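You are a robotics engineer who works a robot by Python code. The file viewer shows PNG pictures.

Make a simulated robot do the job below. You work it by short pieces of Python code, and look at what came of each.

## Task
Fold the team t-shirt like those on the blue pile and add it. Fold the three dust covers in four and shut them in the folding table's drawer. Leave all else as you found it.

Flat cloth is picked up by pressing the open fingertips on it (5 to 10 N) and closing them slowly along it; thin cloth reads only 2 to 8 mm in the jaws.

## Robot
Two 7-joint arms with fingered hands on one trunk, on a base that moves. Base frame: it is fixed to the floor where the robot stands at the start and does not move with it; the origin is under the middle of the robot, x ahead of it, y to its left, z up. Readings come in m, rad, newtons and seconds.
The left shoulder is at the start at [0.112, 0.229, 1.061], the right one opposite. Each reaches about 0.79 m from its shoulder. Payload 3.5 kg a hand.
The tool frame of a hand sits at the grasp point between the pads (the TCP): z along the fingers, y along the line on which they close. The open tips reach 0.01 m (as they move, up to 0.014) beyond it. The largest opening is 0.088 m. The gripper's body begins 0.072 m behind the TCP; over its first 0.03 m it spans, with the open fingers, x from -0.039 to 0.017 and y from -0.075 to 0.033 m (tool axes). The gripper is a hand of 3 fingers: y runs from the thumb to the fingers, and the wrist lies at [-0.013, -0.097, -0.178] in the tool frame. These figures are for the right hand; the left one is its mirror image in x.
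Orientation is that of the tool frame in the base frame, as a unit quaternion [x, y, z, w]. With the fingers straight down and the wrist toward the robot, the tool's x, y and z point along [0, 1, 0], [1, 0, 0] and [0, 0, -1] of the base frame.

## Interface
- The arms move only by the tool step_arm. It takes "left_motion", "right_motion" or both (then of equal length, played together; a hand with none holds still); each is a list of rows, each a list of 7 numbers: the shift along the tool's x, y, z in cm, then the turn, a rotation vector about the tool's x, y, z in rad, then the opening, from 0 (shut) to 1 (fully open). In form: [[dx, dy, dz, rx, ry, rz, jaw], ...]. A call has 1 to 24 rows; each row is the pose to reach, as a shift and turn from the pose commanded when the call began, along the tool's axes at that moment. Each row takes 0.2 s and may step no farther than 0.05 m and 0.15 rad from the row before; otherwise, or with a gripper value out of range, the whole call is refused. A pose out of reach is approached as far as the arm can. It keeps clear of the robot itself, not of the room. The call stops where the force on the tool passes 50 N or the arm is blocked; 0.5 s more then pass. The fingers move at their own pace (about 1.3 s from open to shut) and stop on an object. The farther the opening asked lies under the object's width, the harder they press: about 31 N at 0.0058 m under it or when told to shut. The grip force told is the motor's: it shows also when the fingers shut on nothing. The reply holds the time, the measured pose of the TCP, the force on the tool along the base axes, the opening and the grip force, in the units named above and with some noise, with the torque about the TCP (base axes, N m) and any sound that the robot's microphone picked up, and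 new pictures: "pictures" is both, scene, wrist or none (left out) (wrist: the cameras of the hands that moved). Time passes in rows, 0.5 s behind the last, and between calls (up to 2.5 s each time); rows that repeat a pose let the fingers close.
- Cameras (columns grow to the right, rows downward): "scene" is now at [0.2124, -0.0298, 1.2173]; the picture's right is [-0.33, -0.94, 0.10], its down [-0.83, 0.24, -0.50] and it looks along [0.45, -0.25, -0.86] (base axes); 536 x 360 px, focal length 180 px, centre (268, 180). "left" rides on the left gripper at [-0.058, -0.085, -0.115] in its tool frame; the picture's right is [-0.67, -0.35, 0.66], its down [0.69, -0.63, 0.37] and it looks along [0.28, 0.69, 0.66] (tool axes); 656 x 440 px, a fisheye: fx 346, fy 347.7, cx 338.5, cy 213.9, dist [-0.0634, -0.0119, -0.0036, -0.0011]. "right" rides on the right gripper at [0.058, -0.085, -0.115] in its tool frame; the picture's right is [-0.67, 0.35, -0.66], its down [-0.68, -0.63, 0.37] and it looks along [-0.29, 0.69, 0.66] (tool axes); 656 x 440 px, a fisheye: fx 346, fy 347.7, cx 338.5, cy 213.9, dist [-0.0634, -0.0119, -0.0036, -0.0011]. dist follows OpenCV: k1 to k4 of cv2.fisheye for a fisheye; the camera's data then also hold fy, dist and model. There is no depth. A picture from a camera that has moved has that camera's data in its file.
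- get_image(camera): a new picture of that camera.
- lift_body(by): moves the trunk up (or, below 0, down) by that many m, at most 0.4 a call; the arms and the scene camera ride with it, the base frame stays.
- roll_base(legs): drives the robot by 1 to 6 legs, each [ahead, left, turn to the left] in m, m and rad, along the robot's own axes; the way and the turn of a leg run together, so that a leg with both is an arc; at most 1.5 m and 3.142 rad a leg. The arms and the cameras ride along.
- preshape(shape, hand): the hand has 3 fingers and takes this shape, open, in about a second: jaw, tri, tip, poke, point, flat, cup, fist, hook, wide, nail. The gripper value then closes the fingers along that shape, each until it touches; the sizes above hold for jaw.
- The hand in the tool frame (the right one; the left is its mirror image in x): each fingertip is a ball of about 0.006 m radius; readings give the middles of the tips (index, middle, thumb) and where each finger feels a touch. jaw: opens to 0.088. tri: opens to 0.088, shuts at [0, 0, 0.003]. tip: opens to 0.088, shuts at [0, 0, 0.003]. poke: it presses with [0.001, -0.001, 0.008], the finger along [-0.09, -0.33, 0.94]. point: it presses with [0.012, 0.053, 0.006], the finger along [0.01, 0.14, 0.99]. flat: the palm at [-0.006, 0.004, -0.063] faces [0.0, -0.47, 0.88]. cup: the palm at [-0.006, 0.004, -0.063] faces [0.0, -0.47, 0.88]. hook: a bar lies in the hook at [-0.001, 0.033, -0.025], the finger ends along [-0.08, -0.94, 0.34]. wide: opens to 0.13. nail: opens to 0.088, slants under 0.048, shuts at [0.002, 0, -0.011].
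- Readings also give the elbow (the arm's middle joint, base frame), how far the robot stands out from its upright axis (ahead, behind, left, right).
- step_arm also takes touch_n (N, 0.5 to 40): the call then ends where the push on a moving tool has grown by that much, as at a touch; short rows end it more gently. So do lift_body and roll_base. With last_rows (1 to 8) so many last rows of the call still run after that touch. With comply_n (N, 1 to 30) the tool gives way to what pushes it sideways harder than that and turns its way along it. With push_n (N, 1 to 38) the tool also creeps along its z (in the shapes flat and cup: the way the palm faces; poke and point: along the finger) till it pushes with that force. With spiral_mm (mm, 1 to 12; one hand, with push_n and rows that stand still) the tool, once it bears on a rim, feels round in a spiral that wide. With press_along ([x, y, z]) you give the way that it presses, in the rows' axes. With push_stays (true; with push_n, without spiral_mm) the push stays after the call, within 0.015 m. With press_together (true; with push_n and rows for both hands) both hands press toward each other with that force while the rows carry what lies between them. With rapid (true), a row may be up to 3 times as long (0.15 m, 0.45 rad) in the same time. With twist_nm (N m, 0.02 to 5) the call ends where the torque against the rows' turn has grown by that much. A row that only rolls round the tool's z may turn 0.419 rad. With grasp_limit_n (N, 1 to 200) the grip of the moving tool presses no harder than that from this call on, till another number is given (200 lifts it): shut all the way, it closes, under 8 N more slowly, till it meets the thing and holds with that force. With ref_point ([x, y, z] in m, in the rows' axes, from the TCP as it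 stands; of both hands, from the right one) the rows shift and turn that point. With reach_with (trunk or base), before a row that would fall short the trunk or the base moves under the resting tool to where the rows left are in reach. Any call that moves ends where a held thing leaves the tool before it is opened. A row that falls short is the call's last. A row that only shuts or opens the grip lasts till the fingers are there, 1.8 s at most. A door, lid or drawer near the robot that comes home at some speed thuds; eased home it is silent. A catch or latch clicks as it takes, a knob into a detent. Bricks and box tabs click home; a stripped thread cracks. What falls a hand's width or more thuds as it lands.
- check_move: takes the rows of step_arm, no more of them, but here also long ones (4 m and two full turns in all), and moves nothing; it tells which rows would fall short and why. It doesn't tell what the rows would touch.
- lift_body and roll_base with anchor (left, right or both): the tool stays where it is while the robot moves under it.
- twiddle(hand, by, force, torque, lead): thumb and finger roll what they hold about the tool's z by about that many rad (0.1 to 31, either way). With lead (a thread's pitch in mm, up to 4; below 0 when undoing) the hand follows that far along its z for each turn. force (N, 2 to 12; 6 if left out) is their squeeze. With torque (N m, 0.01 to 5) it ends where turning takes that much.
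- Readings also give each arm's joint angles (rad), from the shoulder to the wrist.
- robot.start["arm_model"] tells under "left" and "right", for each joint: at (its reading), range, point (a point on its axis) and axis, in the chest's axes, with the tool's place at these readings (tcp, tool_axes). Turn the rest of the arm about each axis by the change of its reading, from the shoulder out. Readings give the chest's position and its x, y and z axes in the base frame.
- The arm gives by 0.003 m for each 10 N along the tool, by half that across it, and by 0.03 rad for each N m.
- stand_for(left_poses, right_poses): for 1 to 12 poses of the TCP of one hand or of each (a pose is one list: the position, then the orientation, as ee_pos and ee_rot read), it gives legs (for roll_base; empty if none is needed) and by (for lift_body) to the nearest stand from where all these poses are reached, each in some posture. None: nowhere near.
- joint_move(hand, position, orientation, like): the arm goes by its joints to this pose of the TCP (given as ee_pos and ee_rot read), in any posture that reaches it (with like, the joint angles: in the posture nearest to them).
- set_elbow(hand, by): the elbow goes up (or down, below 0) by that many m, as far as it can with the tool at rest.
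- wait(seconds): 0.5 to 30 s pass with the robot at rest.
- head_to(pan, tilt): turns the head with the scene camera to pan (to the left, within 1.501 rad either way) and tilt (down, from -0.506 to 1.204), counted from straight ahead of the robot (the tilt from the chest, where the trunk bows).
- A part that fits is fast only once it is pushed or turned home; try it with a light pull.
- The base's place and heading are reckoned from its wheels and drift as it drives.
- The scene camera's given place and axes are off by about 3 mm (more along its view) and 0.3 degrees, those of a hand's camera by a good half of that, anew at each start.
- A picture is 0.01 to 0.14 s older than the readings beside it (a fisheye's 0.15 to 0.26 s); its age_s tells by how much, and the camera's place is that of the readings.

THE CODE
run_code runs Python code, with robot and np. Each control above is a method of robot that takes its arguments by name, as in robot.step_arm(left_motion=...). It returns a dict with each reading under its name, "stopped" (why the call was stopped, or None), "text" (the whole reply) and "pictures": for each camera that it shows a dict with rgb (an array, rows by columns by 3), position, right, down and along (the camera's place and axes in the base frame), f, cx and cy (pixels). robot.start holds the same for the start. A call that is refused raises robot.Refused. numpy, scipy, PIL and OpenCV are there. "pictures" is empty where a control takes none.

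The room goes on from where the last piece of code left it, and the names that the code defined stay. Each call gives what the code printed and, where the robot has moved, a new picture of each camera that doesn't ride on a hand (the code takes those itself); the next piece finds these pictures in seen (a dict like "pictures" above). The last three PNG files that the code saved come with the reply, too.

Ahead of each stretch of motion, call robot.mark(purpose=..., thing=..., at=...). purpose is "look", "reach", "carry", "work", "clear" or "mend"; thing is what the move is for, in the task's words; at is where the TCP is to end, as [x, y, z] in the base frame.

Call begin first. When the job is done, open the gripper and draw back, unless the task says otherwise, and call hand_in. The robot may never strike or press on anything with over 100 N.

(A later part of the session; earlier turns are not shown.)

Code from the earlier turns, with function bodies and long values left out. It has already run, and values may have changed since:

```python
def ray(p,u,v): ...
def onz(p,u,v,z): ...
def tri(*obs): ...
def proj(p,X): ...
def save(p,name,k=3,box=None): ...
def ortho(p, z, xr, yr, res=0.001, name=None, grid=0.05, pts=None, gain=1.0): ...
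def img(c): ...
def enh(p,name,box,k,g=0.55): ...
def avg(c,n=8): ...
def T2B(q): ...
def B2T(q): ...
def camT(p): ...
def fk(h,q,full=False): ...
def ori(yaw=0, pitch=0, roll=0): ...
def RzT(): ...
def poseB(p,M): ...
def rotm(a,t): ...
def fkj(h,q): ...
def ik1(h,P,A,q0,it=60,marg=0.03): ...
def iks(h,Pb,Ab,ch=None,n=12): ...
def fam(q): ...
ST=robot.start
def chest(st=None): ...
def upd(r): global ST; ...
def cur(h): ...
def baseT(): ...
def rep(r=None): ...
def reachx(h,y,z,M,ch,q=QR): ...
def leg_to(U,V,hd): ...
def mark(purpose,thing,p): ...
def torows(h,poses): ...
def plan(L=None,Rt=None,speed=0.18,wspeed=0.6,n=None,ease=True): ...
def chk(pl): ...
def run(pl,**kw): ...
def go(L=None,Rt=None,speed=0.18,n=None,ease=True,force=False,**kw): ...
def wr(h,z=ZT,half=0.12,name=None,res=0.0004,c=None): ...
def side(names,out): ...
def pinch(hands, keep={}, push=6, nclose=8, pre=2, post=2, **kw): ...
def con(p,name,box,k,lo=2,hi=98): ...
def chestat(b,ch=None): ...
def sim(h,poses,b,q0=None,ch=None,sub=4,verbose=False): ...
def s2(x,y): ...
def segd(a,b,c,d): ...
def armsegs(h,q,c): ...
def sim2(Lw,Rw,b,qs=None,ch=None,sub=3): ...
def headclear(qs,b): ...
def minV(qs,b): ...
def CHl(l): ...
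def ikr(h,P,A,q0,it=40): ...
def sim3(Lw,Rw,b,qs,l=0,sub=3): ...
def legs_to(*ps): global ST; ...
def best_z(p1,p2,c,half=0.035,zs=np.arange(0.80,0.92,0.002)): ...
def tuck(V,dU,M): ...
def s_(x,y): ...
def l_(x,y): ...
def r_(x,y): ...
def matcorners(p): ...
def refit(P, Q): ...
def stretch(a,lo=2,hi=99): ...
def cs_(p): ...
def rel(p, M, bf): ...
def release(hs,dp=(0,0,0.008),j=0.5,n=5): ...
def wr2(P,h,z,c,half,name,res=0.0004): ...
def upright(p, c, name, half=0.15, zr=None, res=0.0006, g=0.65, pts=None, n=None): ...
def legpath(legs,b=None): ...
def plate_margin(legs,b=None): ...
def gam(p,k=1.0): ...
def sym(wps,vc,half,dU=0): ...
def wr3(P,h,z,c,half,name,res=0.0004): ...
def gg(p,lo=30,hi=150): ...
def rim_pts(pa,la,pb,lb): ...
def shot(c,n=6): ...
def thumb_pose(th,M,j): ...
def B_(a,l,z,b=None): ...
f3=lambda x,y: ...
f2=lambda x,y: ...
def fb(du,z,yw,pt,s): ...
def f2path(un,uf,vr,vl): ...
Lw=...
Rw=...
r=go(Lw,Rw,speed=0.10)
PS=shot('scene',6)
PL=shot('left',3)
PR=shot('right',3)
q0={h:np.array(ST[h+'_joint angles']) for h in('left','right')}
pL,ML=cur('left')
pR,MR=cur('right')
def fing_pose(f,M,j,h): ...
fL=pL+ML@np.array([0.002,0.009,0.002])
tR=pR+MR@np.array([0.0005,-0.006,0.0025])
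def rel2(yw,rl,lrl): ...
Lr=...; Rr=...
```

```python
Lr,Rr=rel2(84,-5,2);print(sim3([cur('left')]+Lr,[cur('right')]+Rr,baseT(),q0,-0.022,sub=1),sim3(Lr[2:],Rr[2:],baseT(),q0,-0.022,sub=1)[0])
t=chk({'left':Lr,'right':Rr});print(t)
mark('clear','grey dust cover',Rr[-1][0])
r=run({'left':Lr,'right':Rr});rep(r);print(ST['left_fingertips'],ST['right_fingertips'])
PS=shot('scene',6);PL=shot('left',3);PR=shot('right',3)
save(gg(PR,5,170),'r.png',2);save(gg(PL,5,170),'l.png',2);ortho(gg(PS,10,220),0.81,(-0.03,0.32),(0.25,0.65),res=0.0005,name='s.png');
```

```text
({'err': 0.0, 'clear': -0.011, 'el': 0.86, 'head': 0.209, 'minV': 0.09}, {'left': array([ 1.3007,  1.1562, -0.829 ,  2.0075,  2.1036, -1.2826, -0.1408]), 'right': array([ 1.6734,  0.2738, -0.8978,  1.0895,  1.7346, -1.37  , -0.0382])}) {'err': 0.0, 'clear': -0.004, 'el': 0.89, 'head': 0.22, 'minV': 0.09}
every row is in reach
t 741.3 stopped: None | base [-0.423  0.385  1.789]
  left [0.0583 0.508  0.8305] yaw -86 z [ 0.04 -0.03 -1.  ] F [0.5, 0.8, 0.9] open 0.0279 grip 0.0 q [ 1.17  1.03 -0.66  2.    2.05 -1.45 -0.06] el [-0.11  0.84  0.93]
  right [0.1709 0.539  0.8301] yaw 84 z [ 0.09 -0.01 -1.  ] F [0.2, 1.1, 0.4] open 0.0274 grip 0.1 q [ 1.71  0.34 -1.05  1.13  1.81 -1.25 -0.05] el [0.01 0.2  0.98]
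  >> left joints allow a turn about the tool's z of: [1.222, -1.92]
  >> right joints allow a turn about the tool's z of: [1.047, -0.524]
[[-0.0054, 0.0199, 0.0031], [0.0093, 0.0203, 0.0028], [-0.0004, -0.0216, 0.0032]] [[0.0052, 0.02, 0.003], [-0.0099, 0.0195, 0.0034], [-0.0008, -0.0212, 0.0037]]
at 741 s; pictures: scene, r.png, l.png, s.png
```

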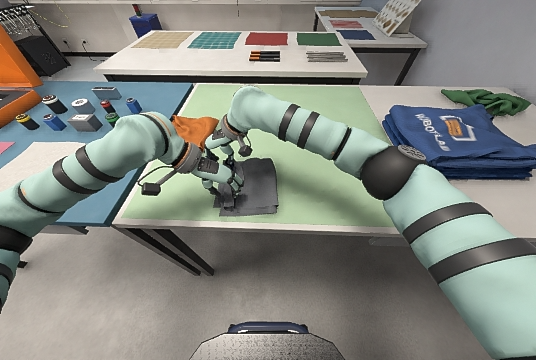

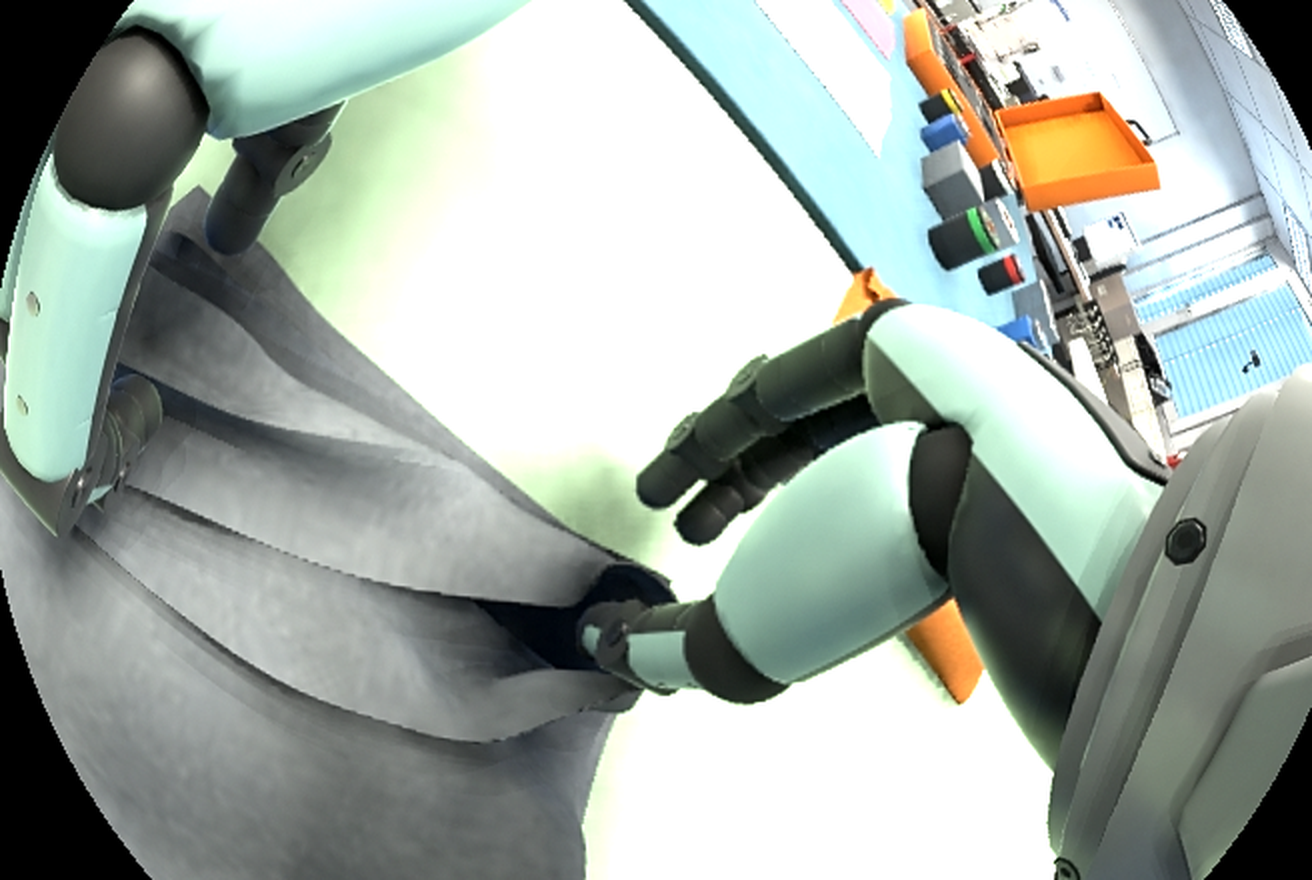

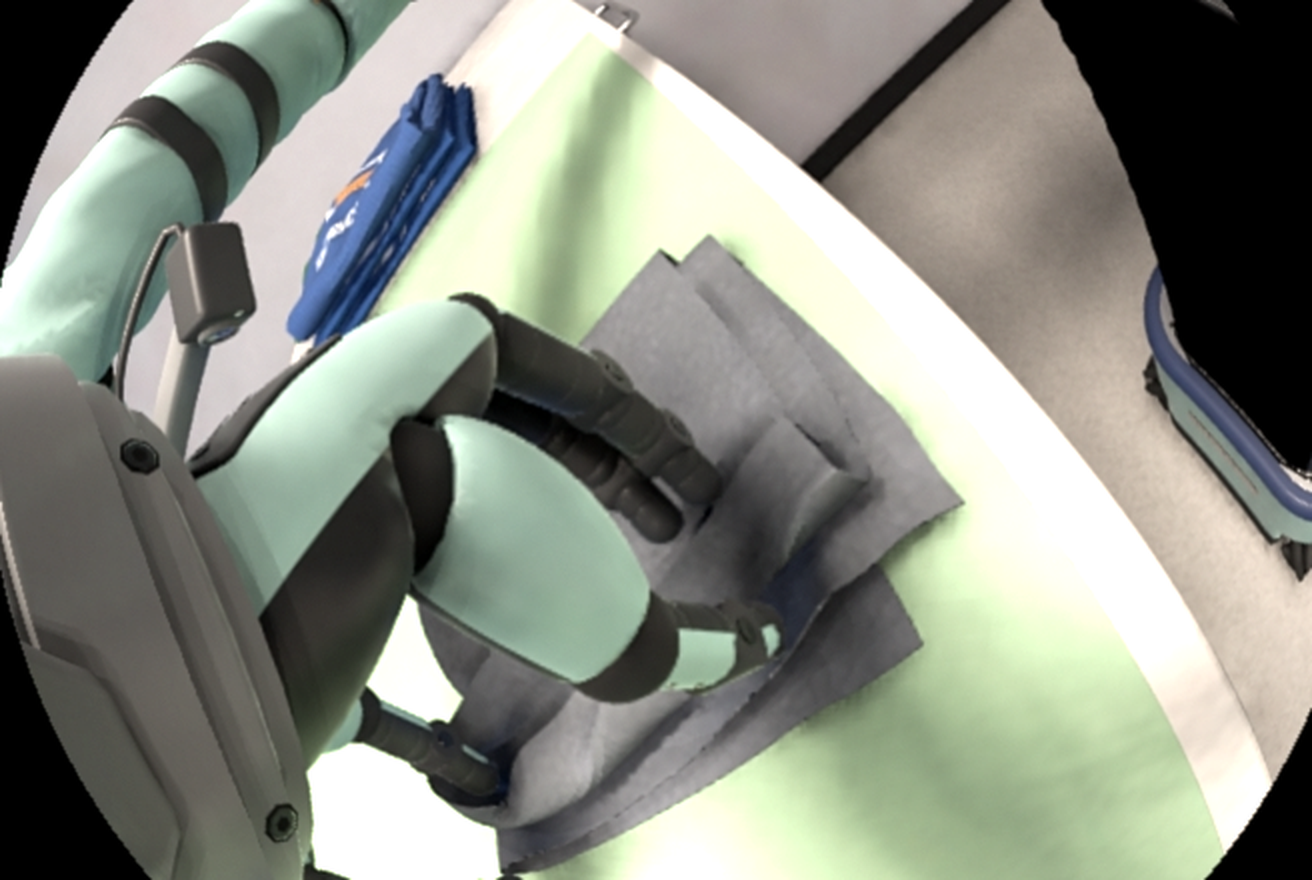

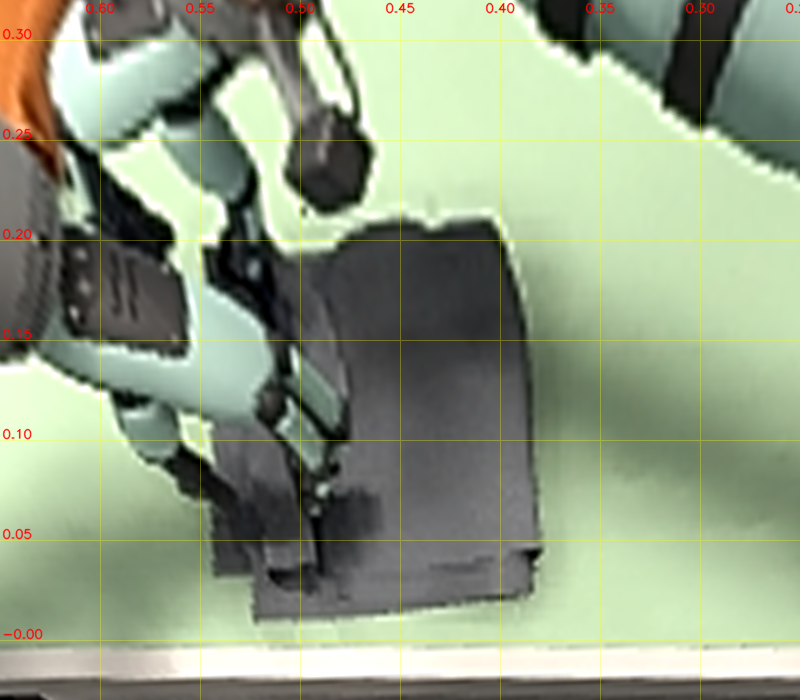

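```python
PL=shot('left',6);PR=shot('right',6)
for z in (0.817,):
    wr3(gg(PL,10,190),'left',z,(0.10,0.49),0.10,'l.png',res=0.00022);wr3(gg(PR,10,230),'right',z,(0.11,0.49),0.10,'r.png',res=0.00022)
save(gg(PS,5,170),'s.png',12,(200,140,290,225))
```

```text
at 741 s; pictures: l.png, r.png, s.png
```

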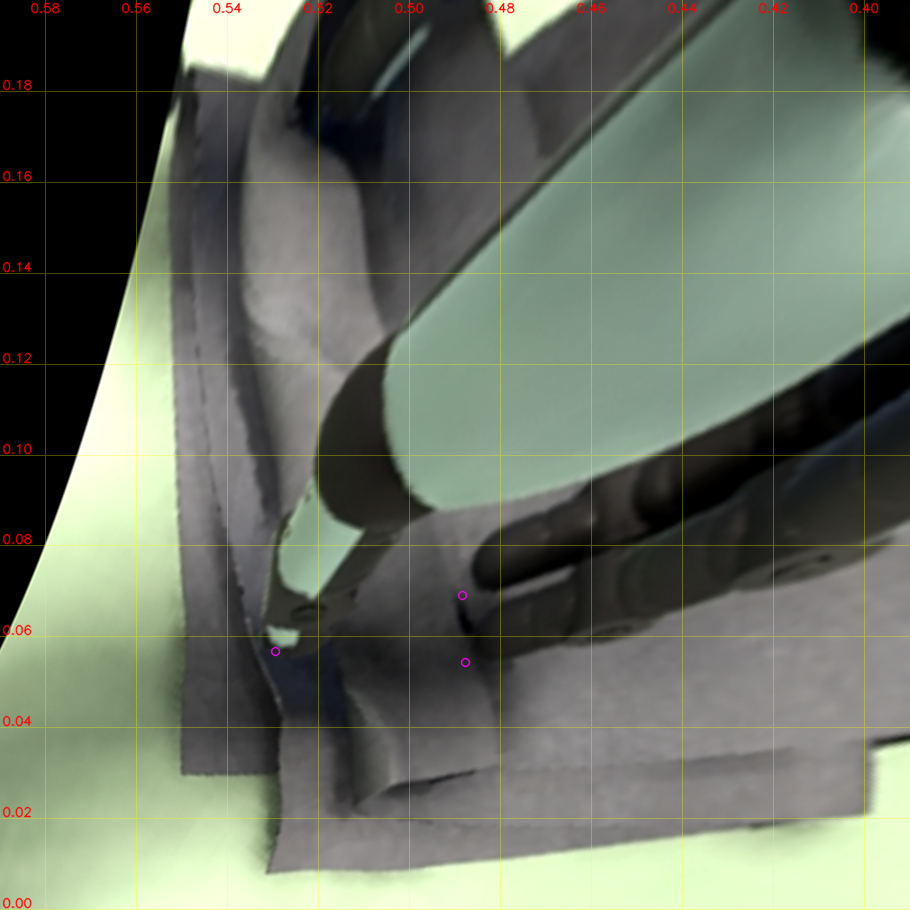

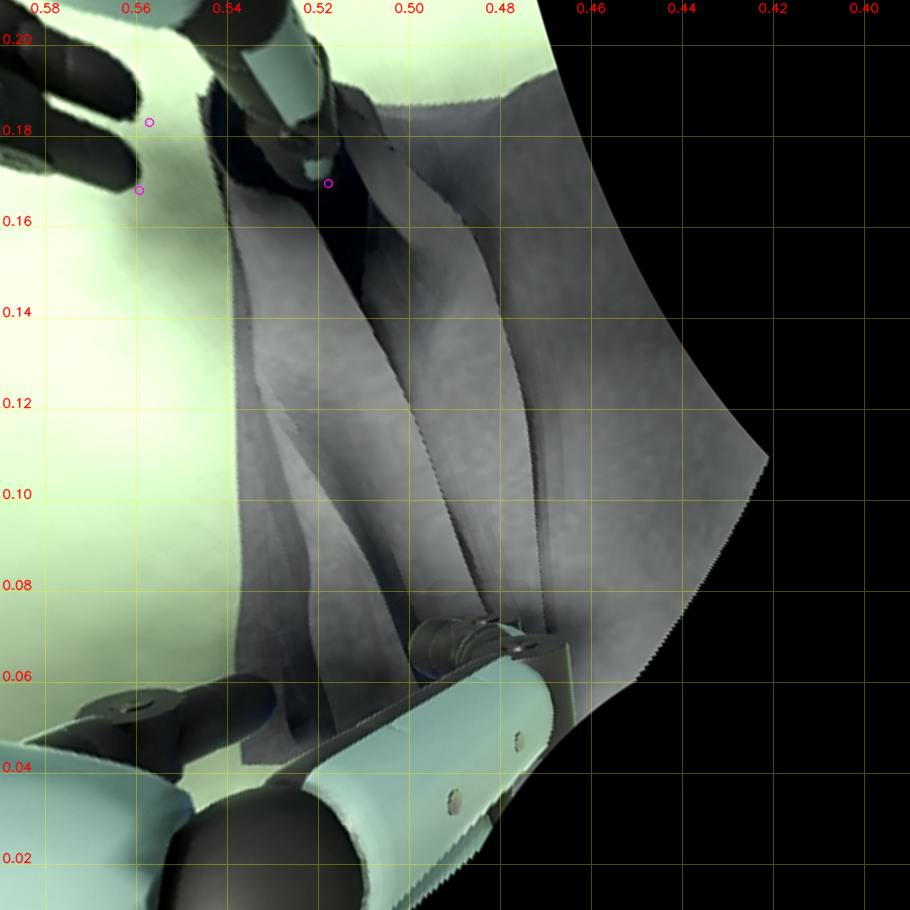

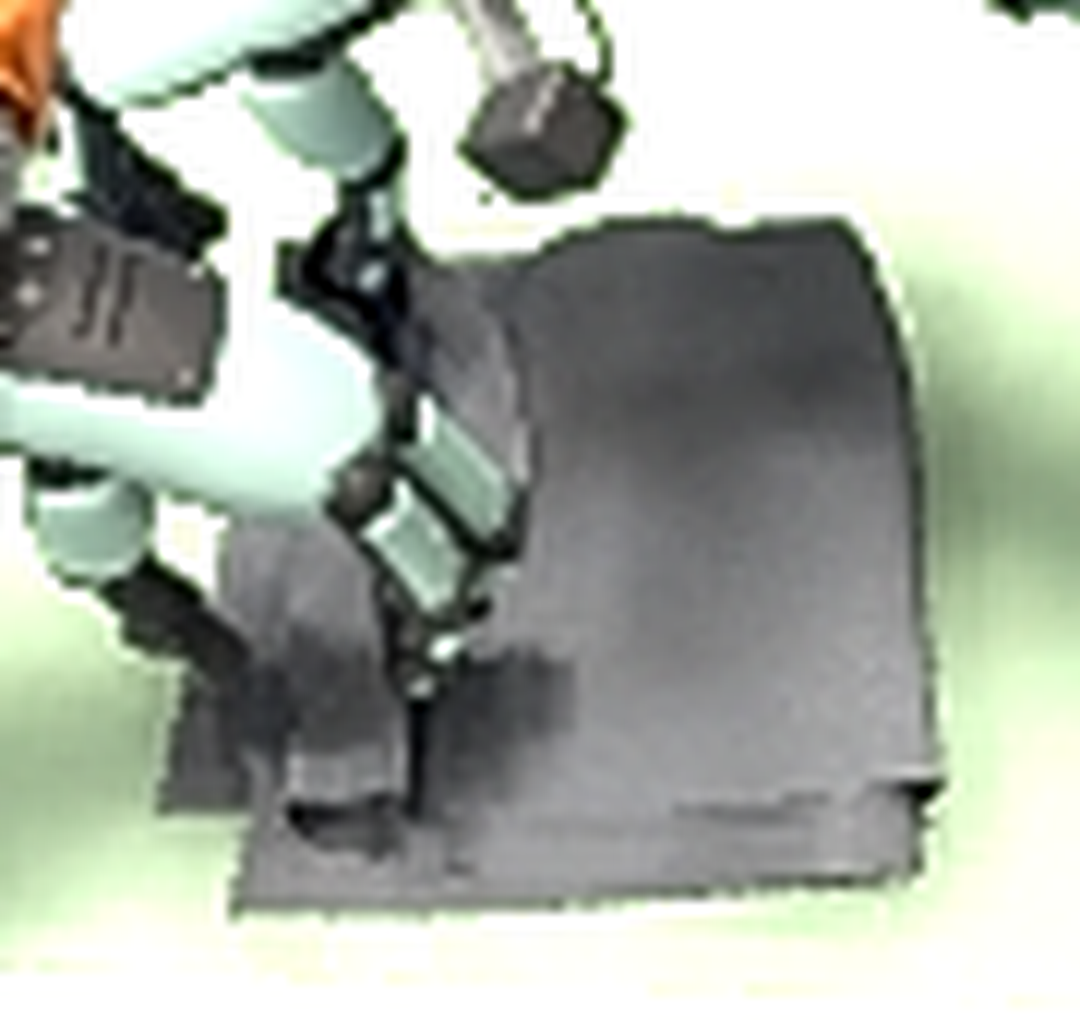

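```python
q0={h:np.array(ST[h+'_joint angles']) for h in('left','right')}
pL,ML=cur('left');pR,MR=cur('right')
ML2=ori(-88,-14);j=0.32
fs=np.array([0.102,0.483,0.826])
Lw=[(pL+[0,0,0.008],ML,j),(pL+[0,-0.002,0.014],ori(-87,-3),j),(pL+[0.01,-0.004,0.016],ori(-88,-9),j),(fing_pose(fs+[0,0,0.006],ML2,j,'left'),ML2,j)]
Rw=[(pR+[0.002,0.032,0.001],ori(84,2,-5),j),(pR+[0.012,0.036,0.035],ori(83,0,-5),j),([0.225,0.47,0.91],ori(72,0,0),j),([0.20,0.30,0.93],ori(55,0,0),j)]
print(sim3([cur('left')]+Lw,[cur('right')]+Rw,baseT(),q0,-0.022))
pl=plan(Lw,Rw,speed=0.12);print(chk(pl))
```

```text
({'err': 0.0, 'clear': -0.009, 'el': 0.94, 'head': 0.21, 'minV': -0.05}, {'left': array([ 1.5608,  0.9732, -0.9796,  1.7586,  2.1869, -1.6454,  0.0282]), 'right': array([ 1.6254,  0.9714, -0.8244,  1.5702,  1.9654, -1.5099,  0.4461])})
every row is in reach
at 741 s; pictures: scene
```

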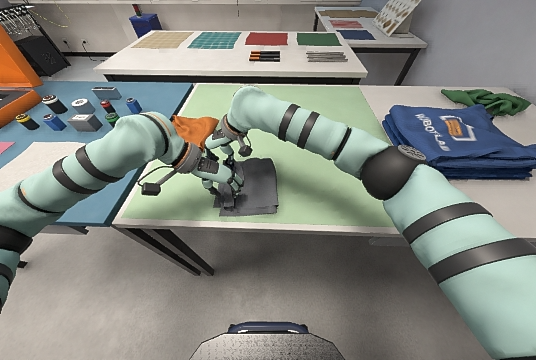

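```python
Lw[0]=(pL+[-0.003,0,0.008],ML,j);Lw[1]=(pL+[-0.002,-0.002,0.014],ori(-87,-3),j)
Rw[0]=(pR+[0.003,0.032,0.001],ori(87,2,-2),j);Rw[1]=(pR+[0.014,0.034,0.035],ori(86,0,-2),j)
print(sim3([cur('left')]+Lw,[cur('right')]+Rw,baseT(),q0,-0.022)[0])
mark('work','grey dust cover',Lw[-1][0])
r=go(Lw,Rw,speed=0.12);rep(r)
PS=shot('scene',6);PL=shot('left',4);PR=shot('right',3)
wr3(gg(PL,10,190),'left',0.812,(0.10,0.49),0.10,'l.png',res=0.00022);save(gg(PR,5,200),'r.png',2);save(gg(PS,5,170),'s.png',12,(200,140,290,225))
```

```text
{'err': 0.0, 'clear': 0.005, 'el': 0.94, 'head': 0.2, 'minV': -0.05}
t 745.8 stopped: None | base [-0.423  0.385  1.789]
  left [0.1008 0.5013 0.8389] yaw -88 z [-0.01  0.24 -0.97] F [0.8, 0.4, 0.7] open 0.0279 grip 0.0 q [ 1.48  0.91 -0.89  1.75  2.14 -1.72  0.07] el [-0.06  0.78  0.98]
  right [0.2014 0.3001 0.9297] yaw 55 z [-0.01 -0.   -1.  ] F [0.9, 0.4, -0.4] open 0.0278 grip 0.1 q [ 1.66  1.02 -0.94  1.57  1.99 -1.41  0.39] el [-0.03  0.01  1.04]
  >> left joints allow a turn about the tool's z of: [0.873, -2.793]
  >> right joints allow a turn about the tool's z of: [2.443, -1.222]
at 746 s; pictures: scene, l.png, r.png, s.png
```

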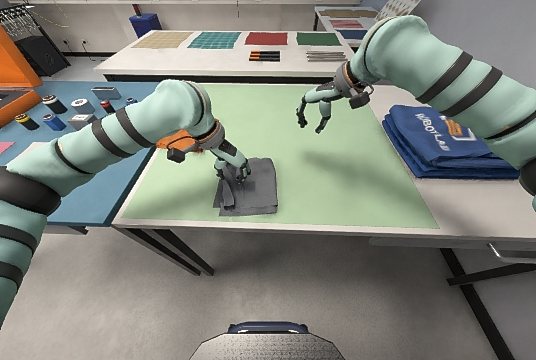

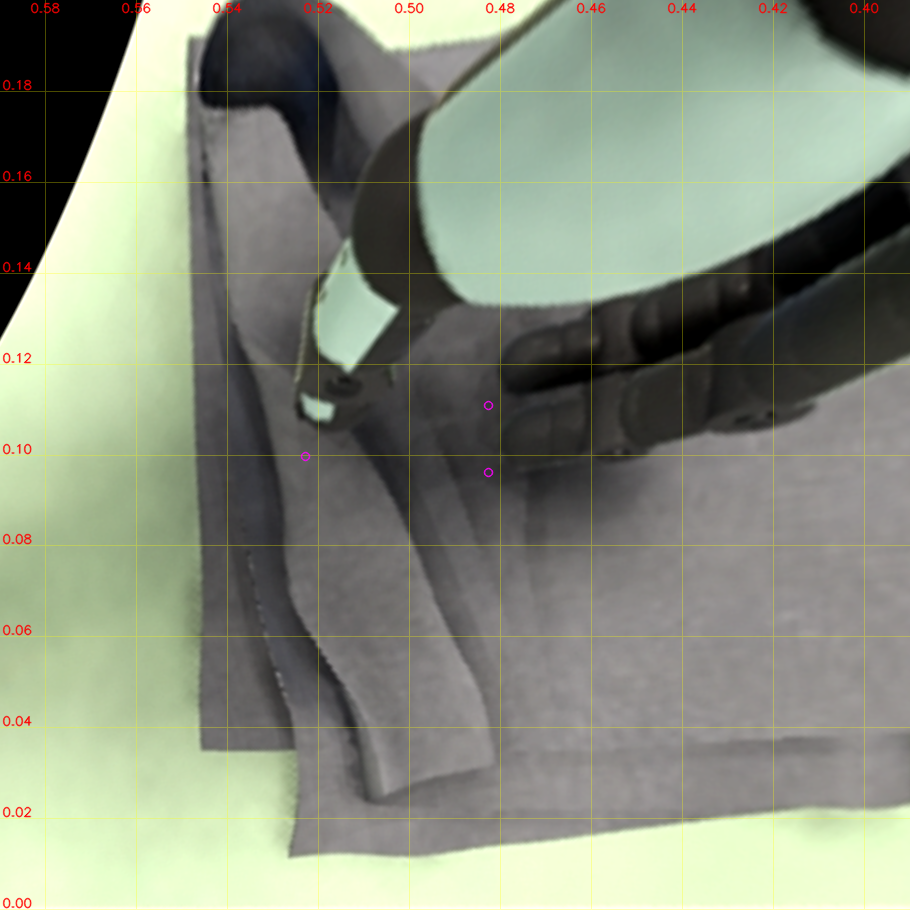

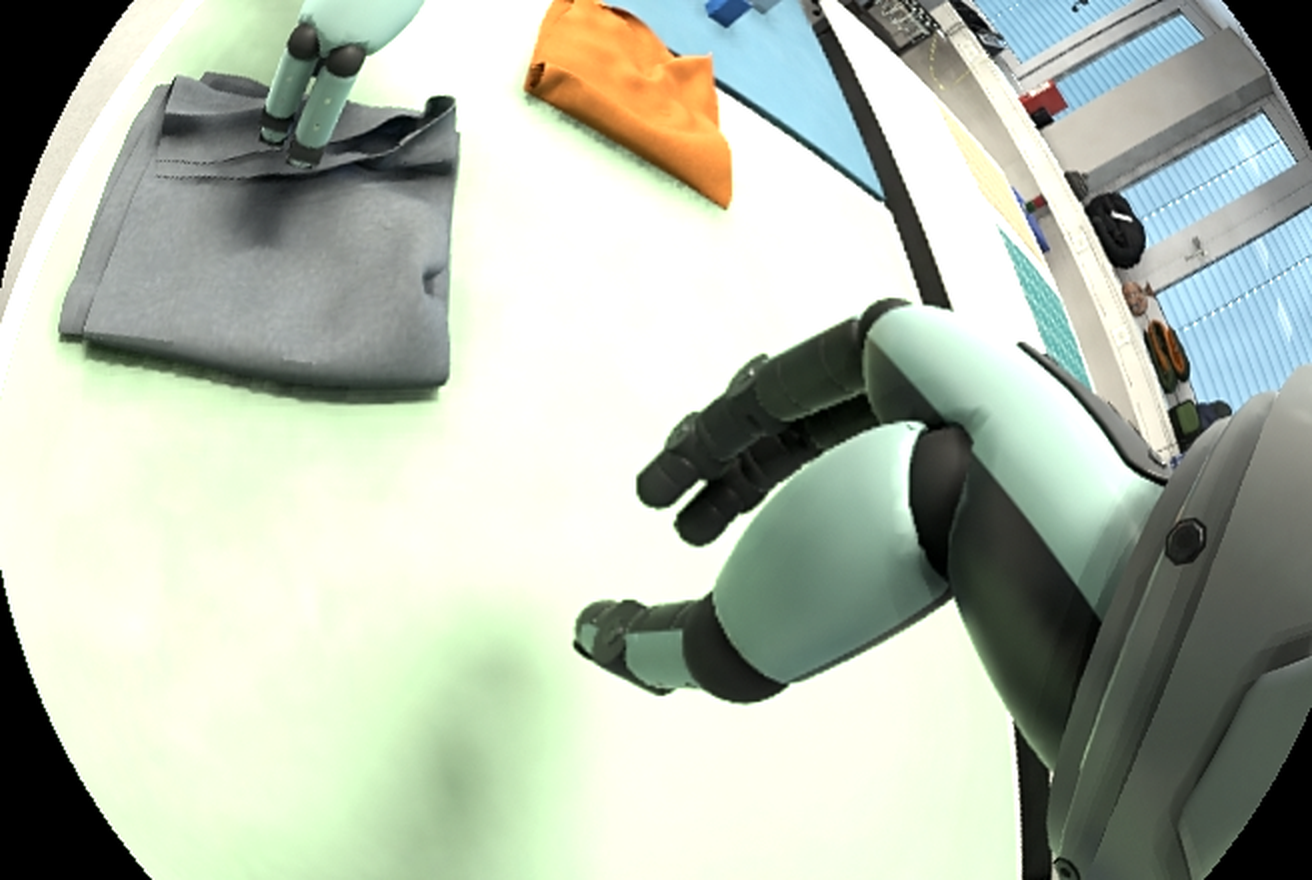

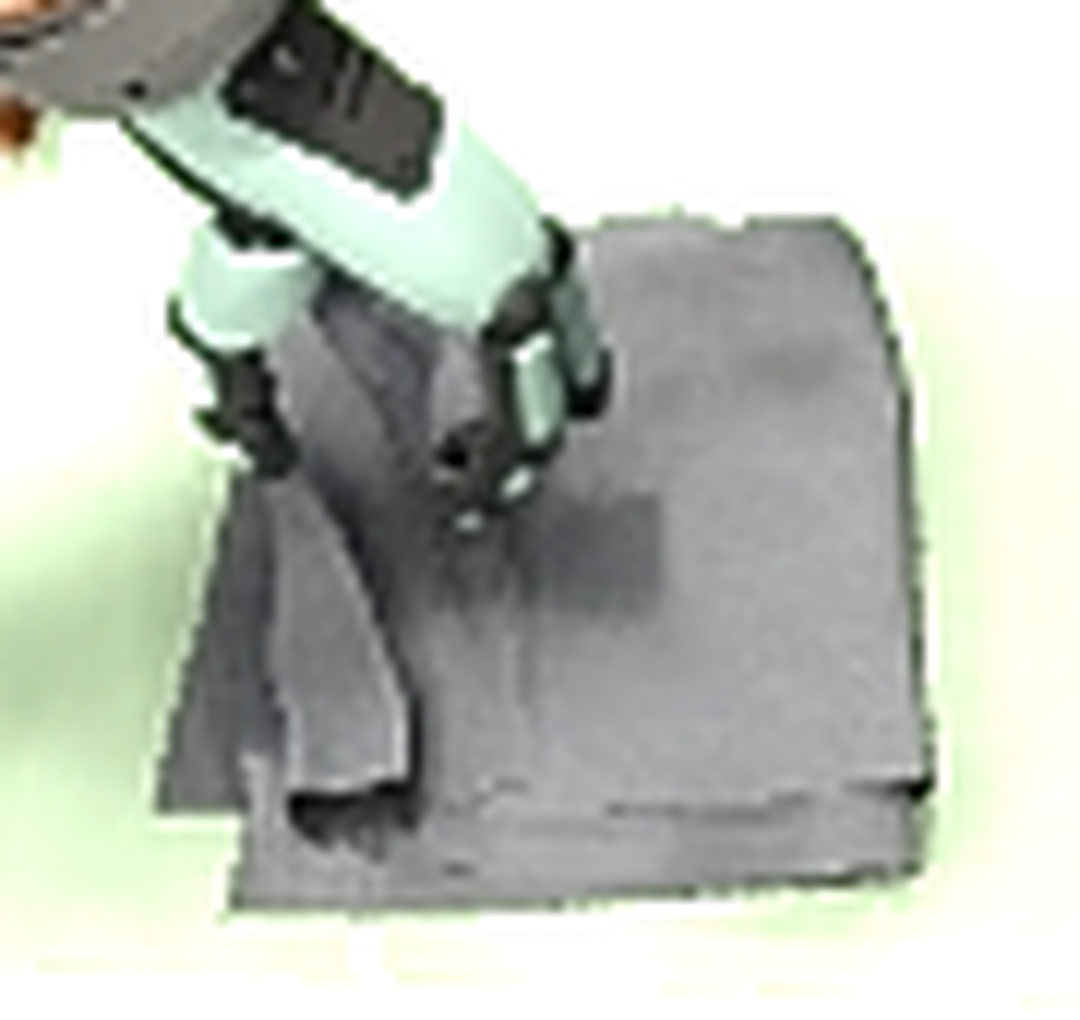

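```python
ML2=ori(-88,-17);j=0.32
f0=np.array([0.100,0.4815,0.8165])
mark('work','grey dust cover',fing_pose(f0+[0,0.08,0],ML2,j,'left'))
r=go([(fing_pose(f0,ML2,j,'left'),ML2,j)],None,speed=0.04);rep(r)
p0,M0=cur('left')
pl={'left':[(p0+[-0.003*s/0.08,s,0],M0,j) for s in (0,0,0.004,0.012,0.022,0.033,0.044,0.055,0.065,0.073)]}
r=run(pl,push_n=2);rep(r)
PS=shot('scene',6);PL=shot('left',4);PR=shot('right',3)
wr3(gg(PL,10,190),'left',0.812,(0.10,0.53),0.10,'l.png',res=0.00022);save(gg(PR,5,200),'r.png',4,(0,0,260,220));save(gg(PS,5,170),'s.png',12,(190,140,290,225))
```

```text
t 746.9 stopped: None | base [-0.423  0.385  1.789]
  left [0.0971 0.4987 0.8267] yaw -88 z [-0.02  0.29 -0.96] F [0.9, 0.0, 0.1] open 0.0279 grip 0.1 q [ 1.49  0.88 -0.93  1.75  2.12 -1.74  0.1 ] el [-0.05  0.78  0.98]
  right [0.2014 0.3    0.9297] yaw 55 z [-0. -0. -1.] F [0.3, 0.1, 0.0] open 0.0278 grip 0.0 q [ 1.66  1.02 -0.94  1.57  1.99 -1.41  0.39] el [-0.03  0.01  1.04]
  >> left joints allow a turn about the tool's z of: [1.047, -2.618]
t 749.3 stopped: None | base [-0.423  0.385  1.789]
  left [0.0935 0.5756 0.8203] yaw -88 z [-0.02  0.29 -0.96] F [0.8, 0.0, 0.1] open 0.028 grip 0.0 q [ 1.37  1.07 -0.86  1.8   2.18 -1.74 -0.05] el [-0.09  0.83  0.98]
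  right [0.2012 0.3004 0.9298] yaw 55 z [-0. -0. -1.] F [-0.4, 0.6, -0.8] open 0.0278 grip 0.1 q [ 1.66  1.02 -0.94  1.57  1.99 -1.41  0.39] el [-0.03  0.01  1.04]
  >> left joints allow a turn about the tool's z of: [0.873, -2.094]
at 749 s; pictures: scene, l.png, r.png, s.png
```

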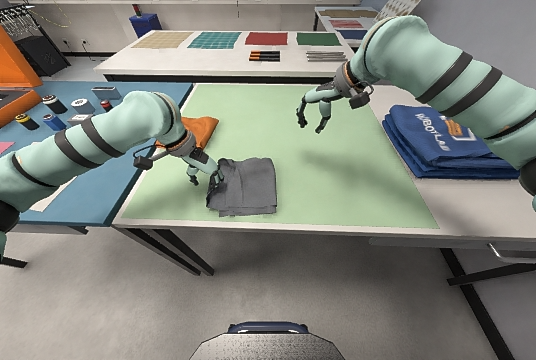

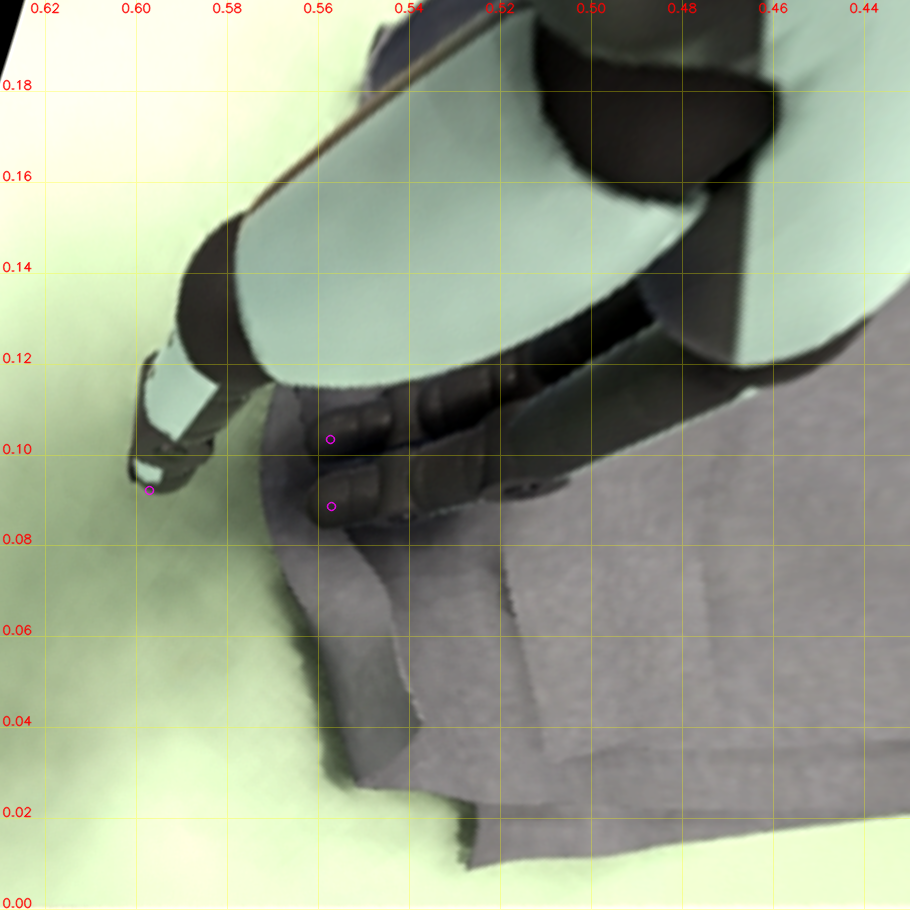

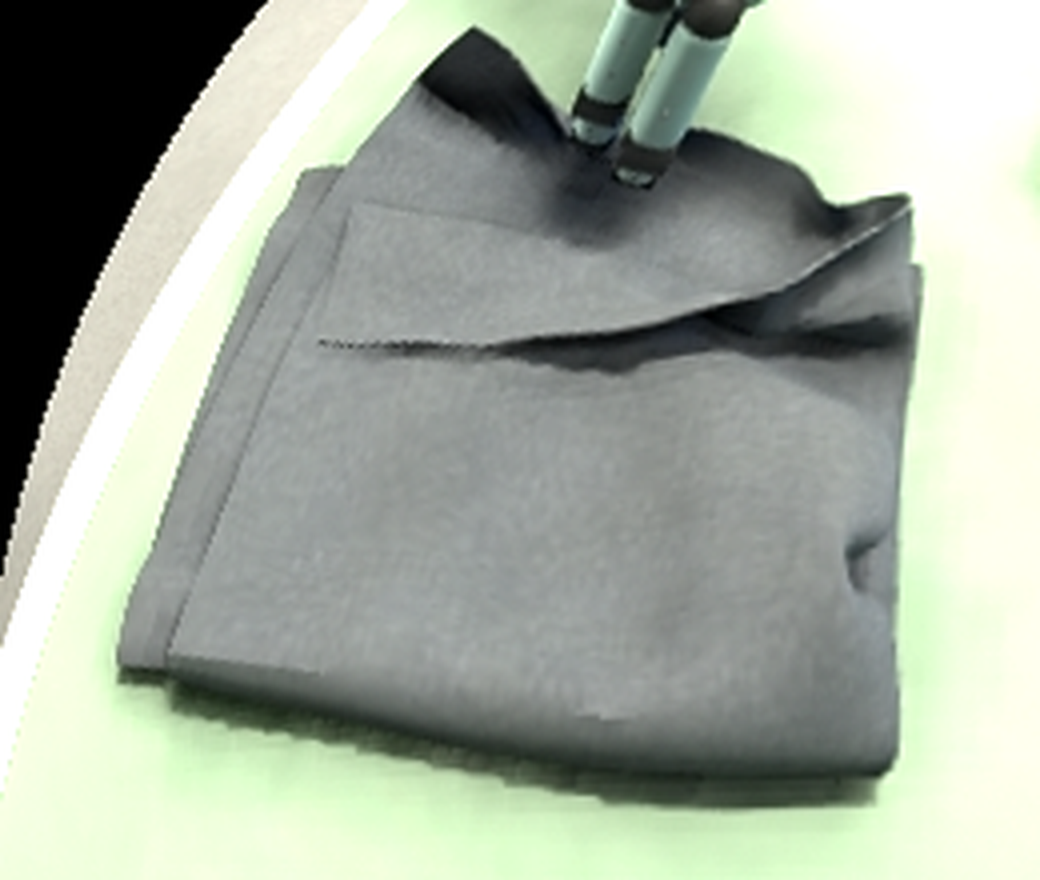

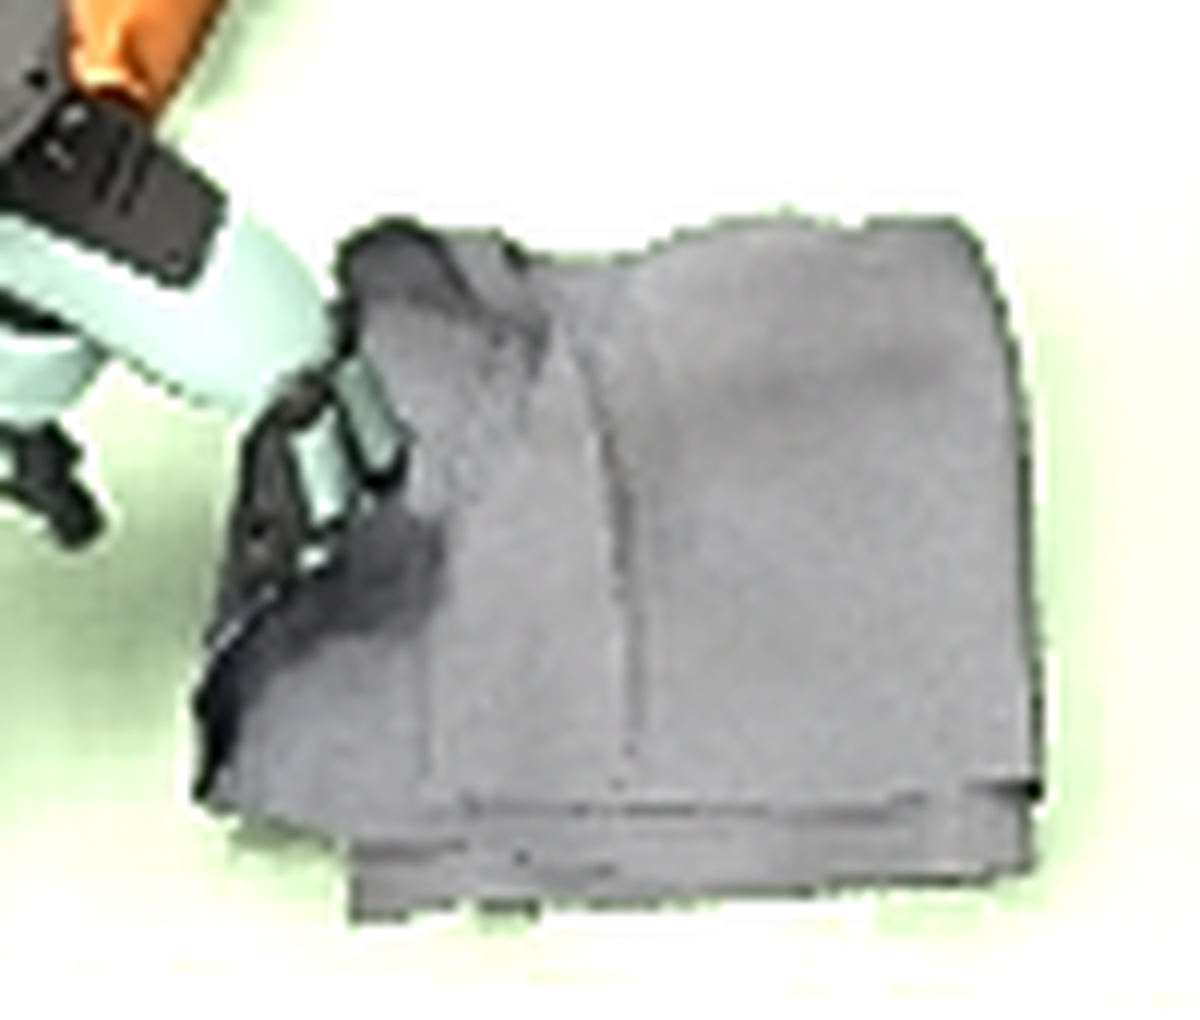

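```python
p0,M0=cur('left')
f0=np.array([0.092,0.481,0.8135]);ps=fing_pose(f0,ML2,j,'left')
mark('work','grey dust cover',fing_pose(f0+[0,0.075,0],ML2,j,'left'))
r=go([(p0+[0,0.004,0.022],ML2,j),((p0+ps)/2+[0,0,0.03],ML2,j),(ps+[0,0,0.016],ML2,j),(ps,ML2,j)],None,speed=0.09);rep(r)
PL=shot('left',3);wr3(gg(PL,10,190),'left',0.809,(0.10,0.51),0.10,'a.png',res=0.00025)
p0,M0=cur('left');print(p0+M0@np.array(ST['left_fingertips'][0]))
```

```text
t 751.4 stopped: None | base [-0.423  0.385  1.789]
  left [0.0898 0.4976 0.8235] yaw -88 z [-0.02  0.29 -0.96] F [-0.3, -0.7, 0.3] open 0.028 grip 0.1 q [ 1.49  0.89 -0.96  1.78  2.1  -1.72  0.11] el [-0.05  0.78  0.98]
  right [0.2014 0.3001 0.9297] yaw 55 z [-0. -0. -1.] F [0.1, -0.3, 0.2] open 0.0278 grip 0.1 q [ 1.66  1.02 -0.94  1.57  1.99 -1.41  0.39] el [-0.03  0.01  1.04]
  >> left joints allow a turn about the tool's z of: [1.047, -2.618]
[0.0851 0.4793 0.8147]
at 751 s; pictures: scene, a.png
```

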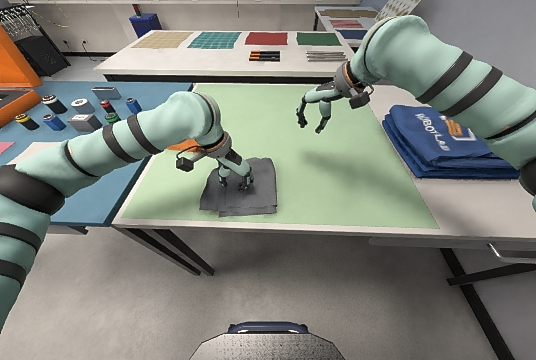

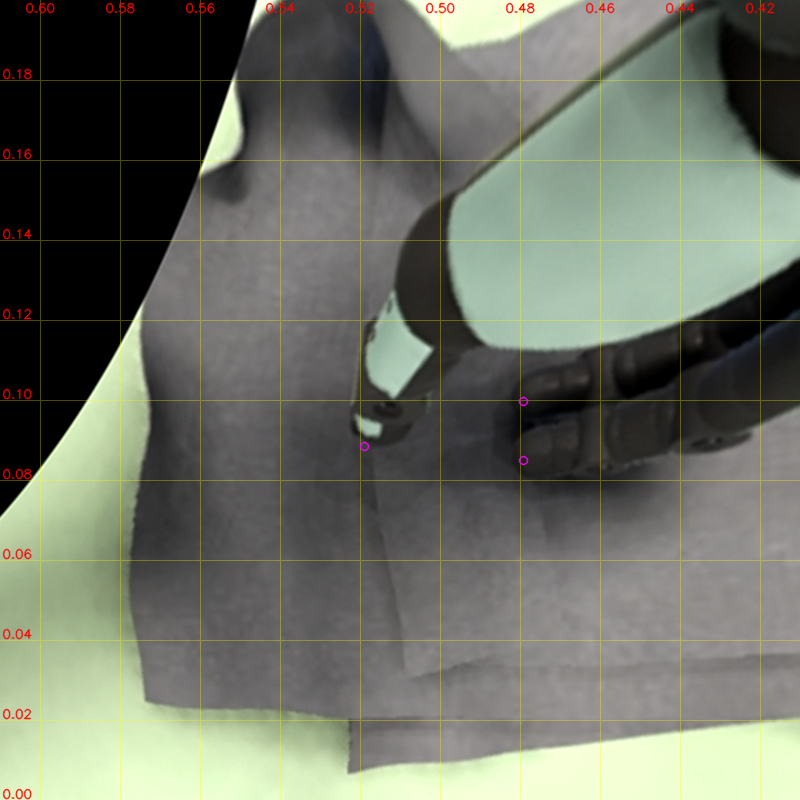

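```python
p0,M0=cur('left')
pl={'left':[(p0+[0,0.002+s,0],M0,j) for s in (0,0,0,0,0.003,0.01,0.02,0.031,0.042,0.053,0.063,0.071)]}
r=run(pl,push_n=2.5);rep(r)
PS=shot('scene',6);PL=shot('left',4);PR=shot('right',3)
wr3(gg(PL,10,190),'left',0.809,(0.10,0.53),0.10,'l.png',res=0.00025);save(gg(PR,5,200),'r.png',4,(0,0,260,220))
```

```text
t 754.3 stopped: None | base [-0.423  0.385  1.789]
  left [0.0909 0.5722 0.8169] yaw -88 z [-0.01  0.29 -0.96] F [-0.1, 1.0, 0.8] open 0.028 grip 0.0 q [ 1.38  1.07 -0.88  1.82  2.17 -1.71 -0.05] el [-0.09  0.83  0.98]
  right [0.2012 0.3002 0.9299] yaw 55 z [-0. -0. -1.] F [0.4, 0.4, 0.4] open 0.0278 grip 0.1 q [ 1.66  1.02 -0.94  1.57  1.99 -1.41  0.39] el [-0.03  0.01  1.04]
  >> left joints allow a turn about the tool's z of: [1.047, -2.094]
at 754 s; pictures: scene, l.png, r.png
```

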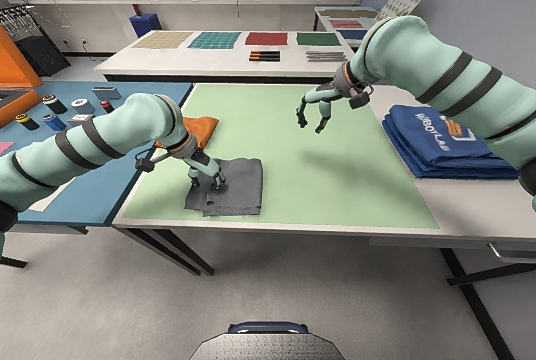

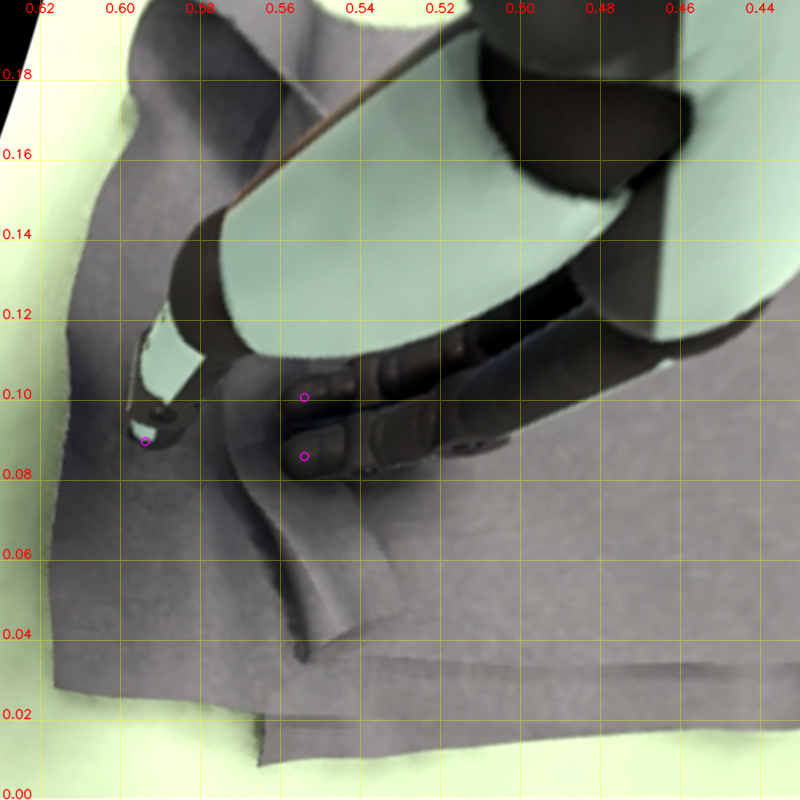

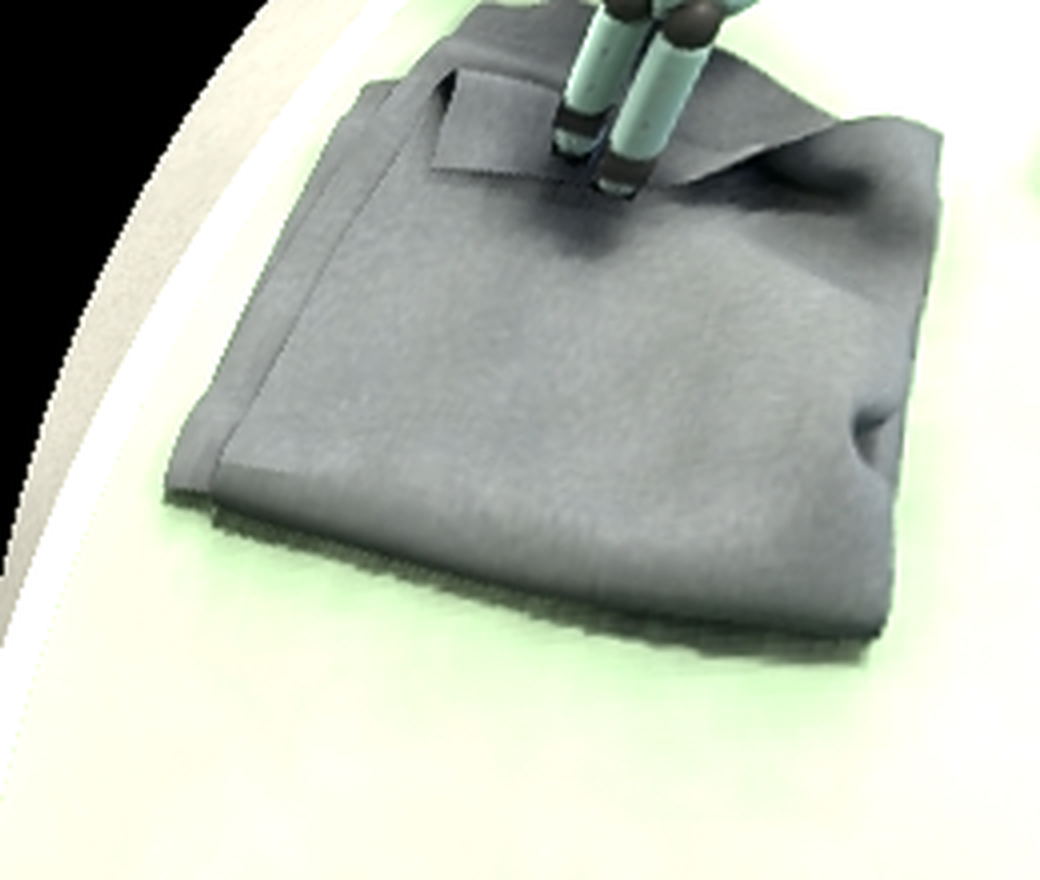

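```python
p0,M0=cur('left')
mark('clear','grey dust cover',[0.07,0.64,0.90])
r=go([(p0+[0,0.003,0.003],M0,j),(p0+[0,0.025,0.008],M0,j),(p0+[-0.005,0.045,0.04],ori(-80,-10),j),([0.07,0.64,0.90],ori(-65,0),j)],None,speed=0.08);rep(r)
PS=shot('scene',6);PL=shot('left',4);PR=shot('right',3)
ortho(gg(PL,10,190),0.809,(-0.02,0.24),(0.38,0.66),res=0.0003,name='l.png',grid=0.02);save(gg(PR,5,200),'r.png',4,(0,0,260,220));ortho(gg(PS,10,200),0.809,(-0.02,0.24),(0.38,0.66),res=0.0003,name='s.png',grid=0.02);
```

```text
t 756.7 stopped: None | base [-0.423  0.385  1.789]
  left [0.0691 0.6394 0.9016] yaw -65 z [ 0.01  0.   -1.  ] F [0.2, -0.3, 0.2] open 0.0291 grip 0.0 q [ 1.13  1.51 -0.57  2.    2.3  -1.34 -0.04] el [-0.19  0.9   1.03]
  right [0.2013 0.3006 0.9297] yaw 55 z [-0.01 -0.   -1.  ] F [-0.5, -0.6, 0.1] open 0.0278 grip 0.0 q [ 1.66  1.02 -0.94  1.57  1.99 -1.41  0.39] el [-0.03  0.01  1.04]
  >> left joints allow a turn about the tool's z of: [0.873, -1.92]
at 757 s; pictures: scene, l.png, r.png, s.png
```

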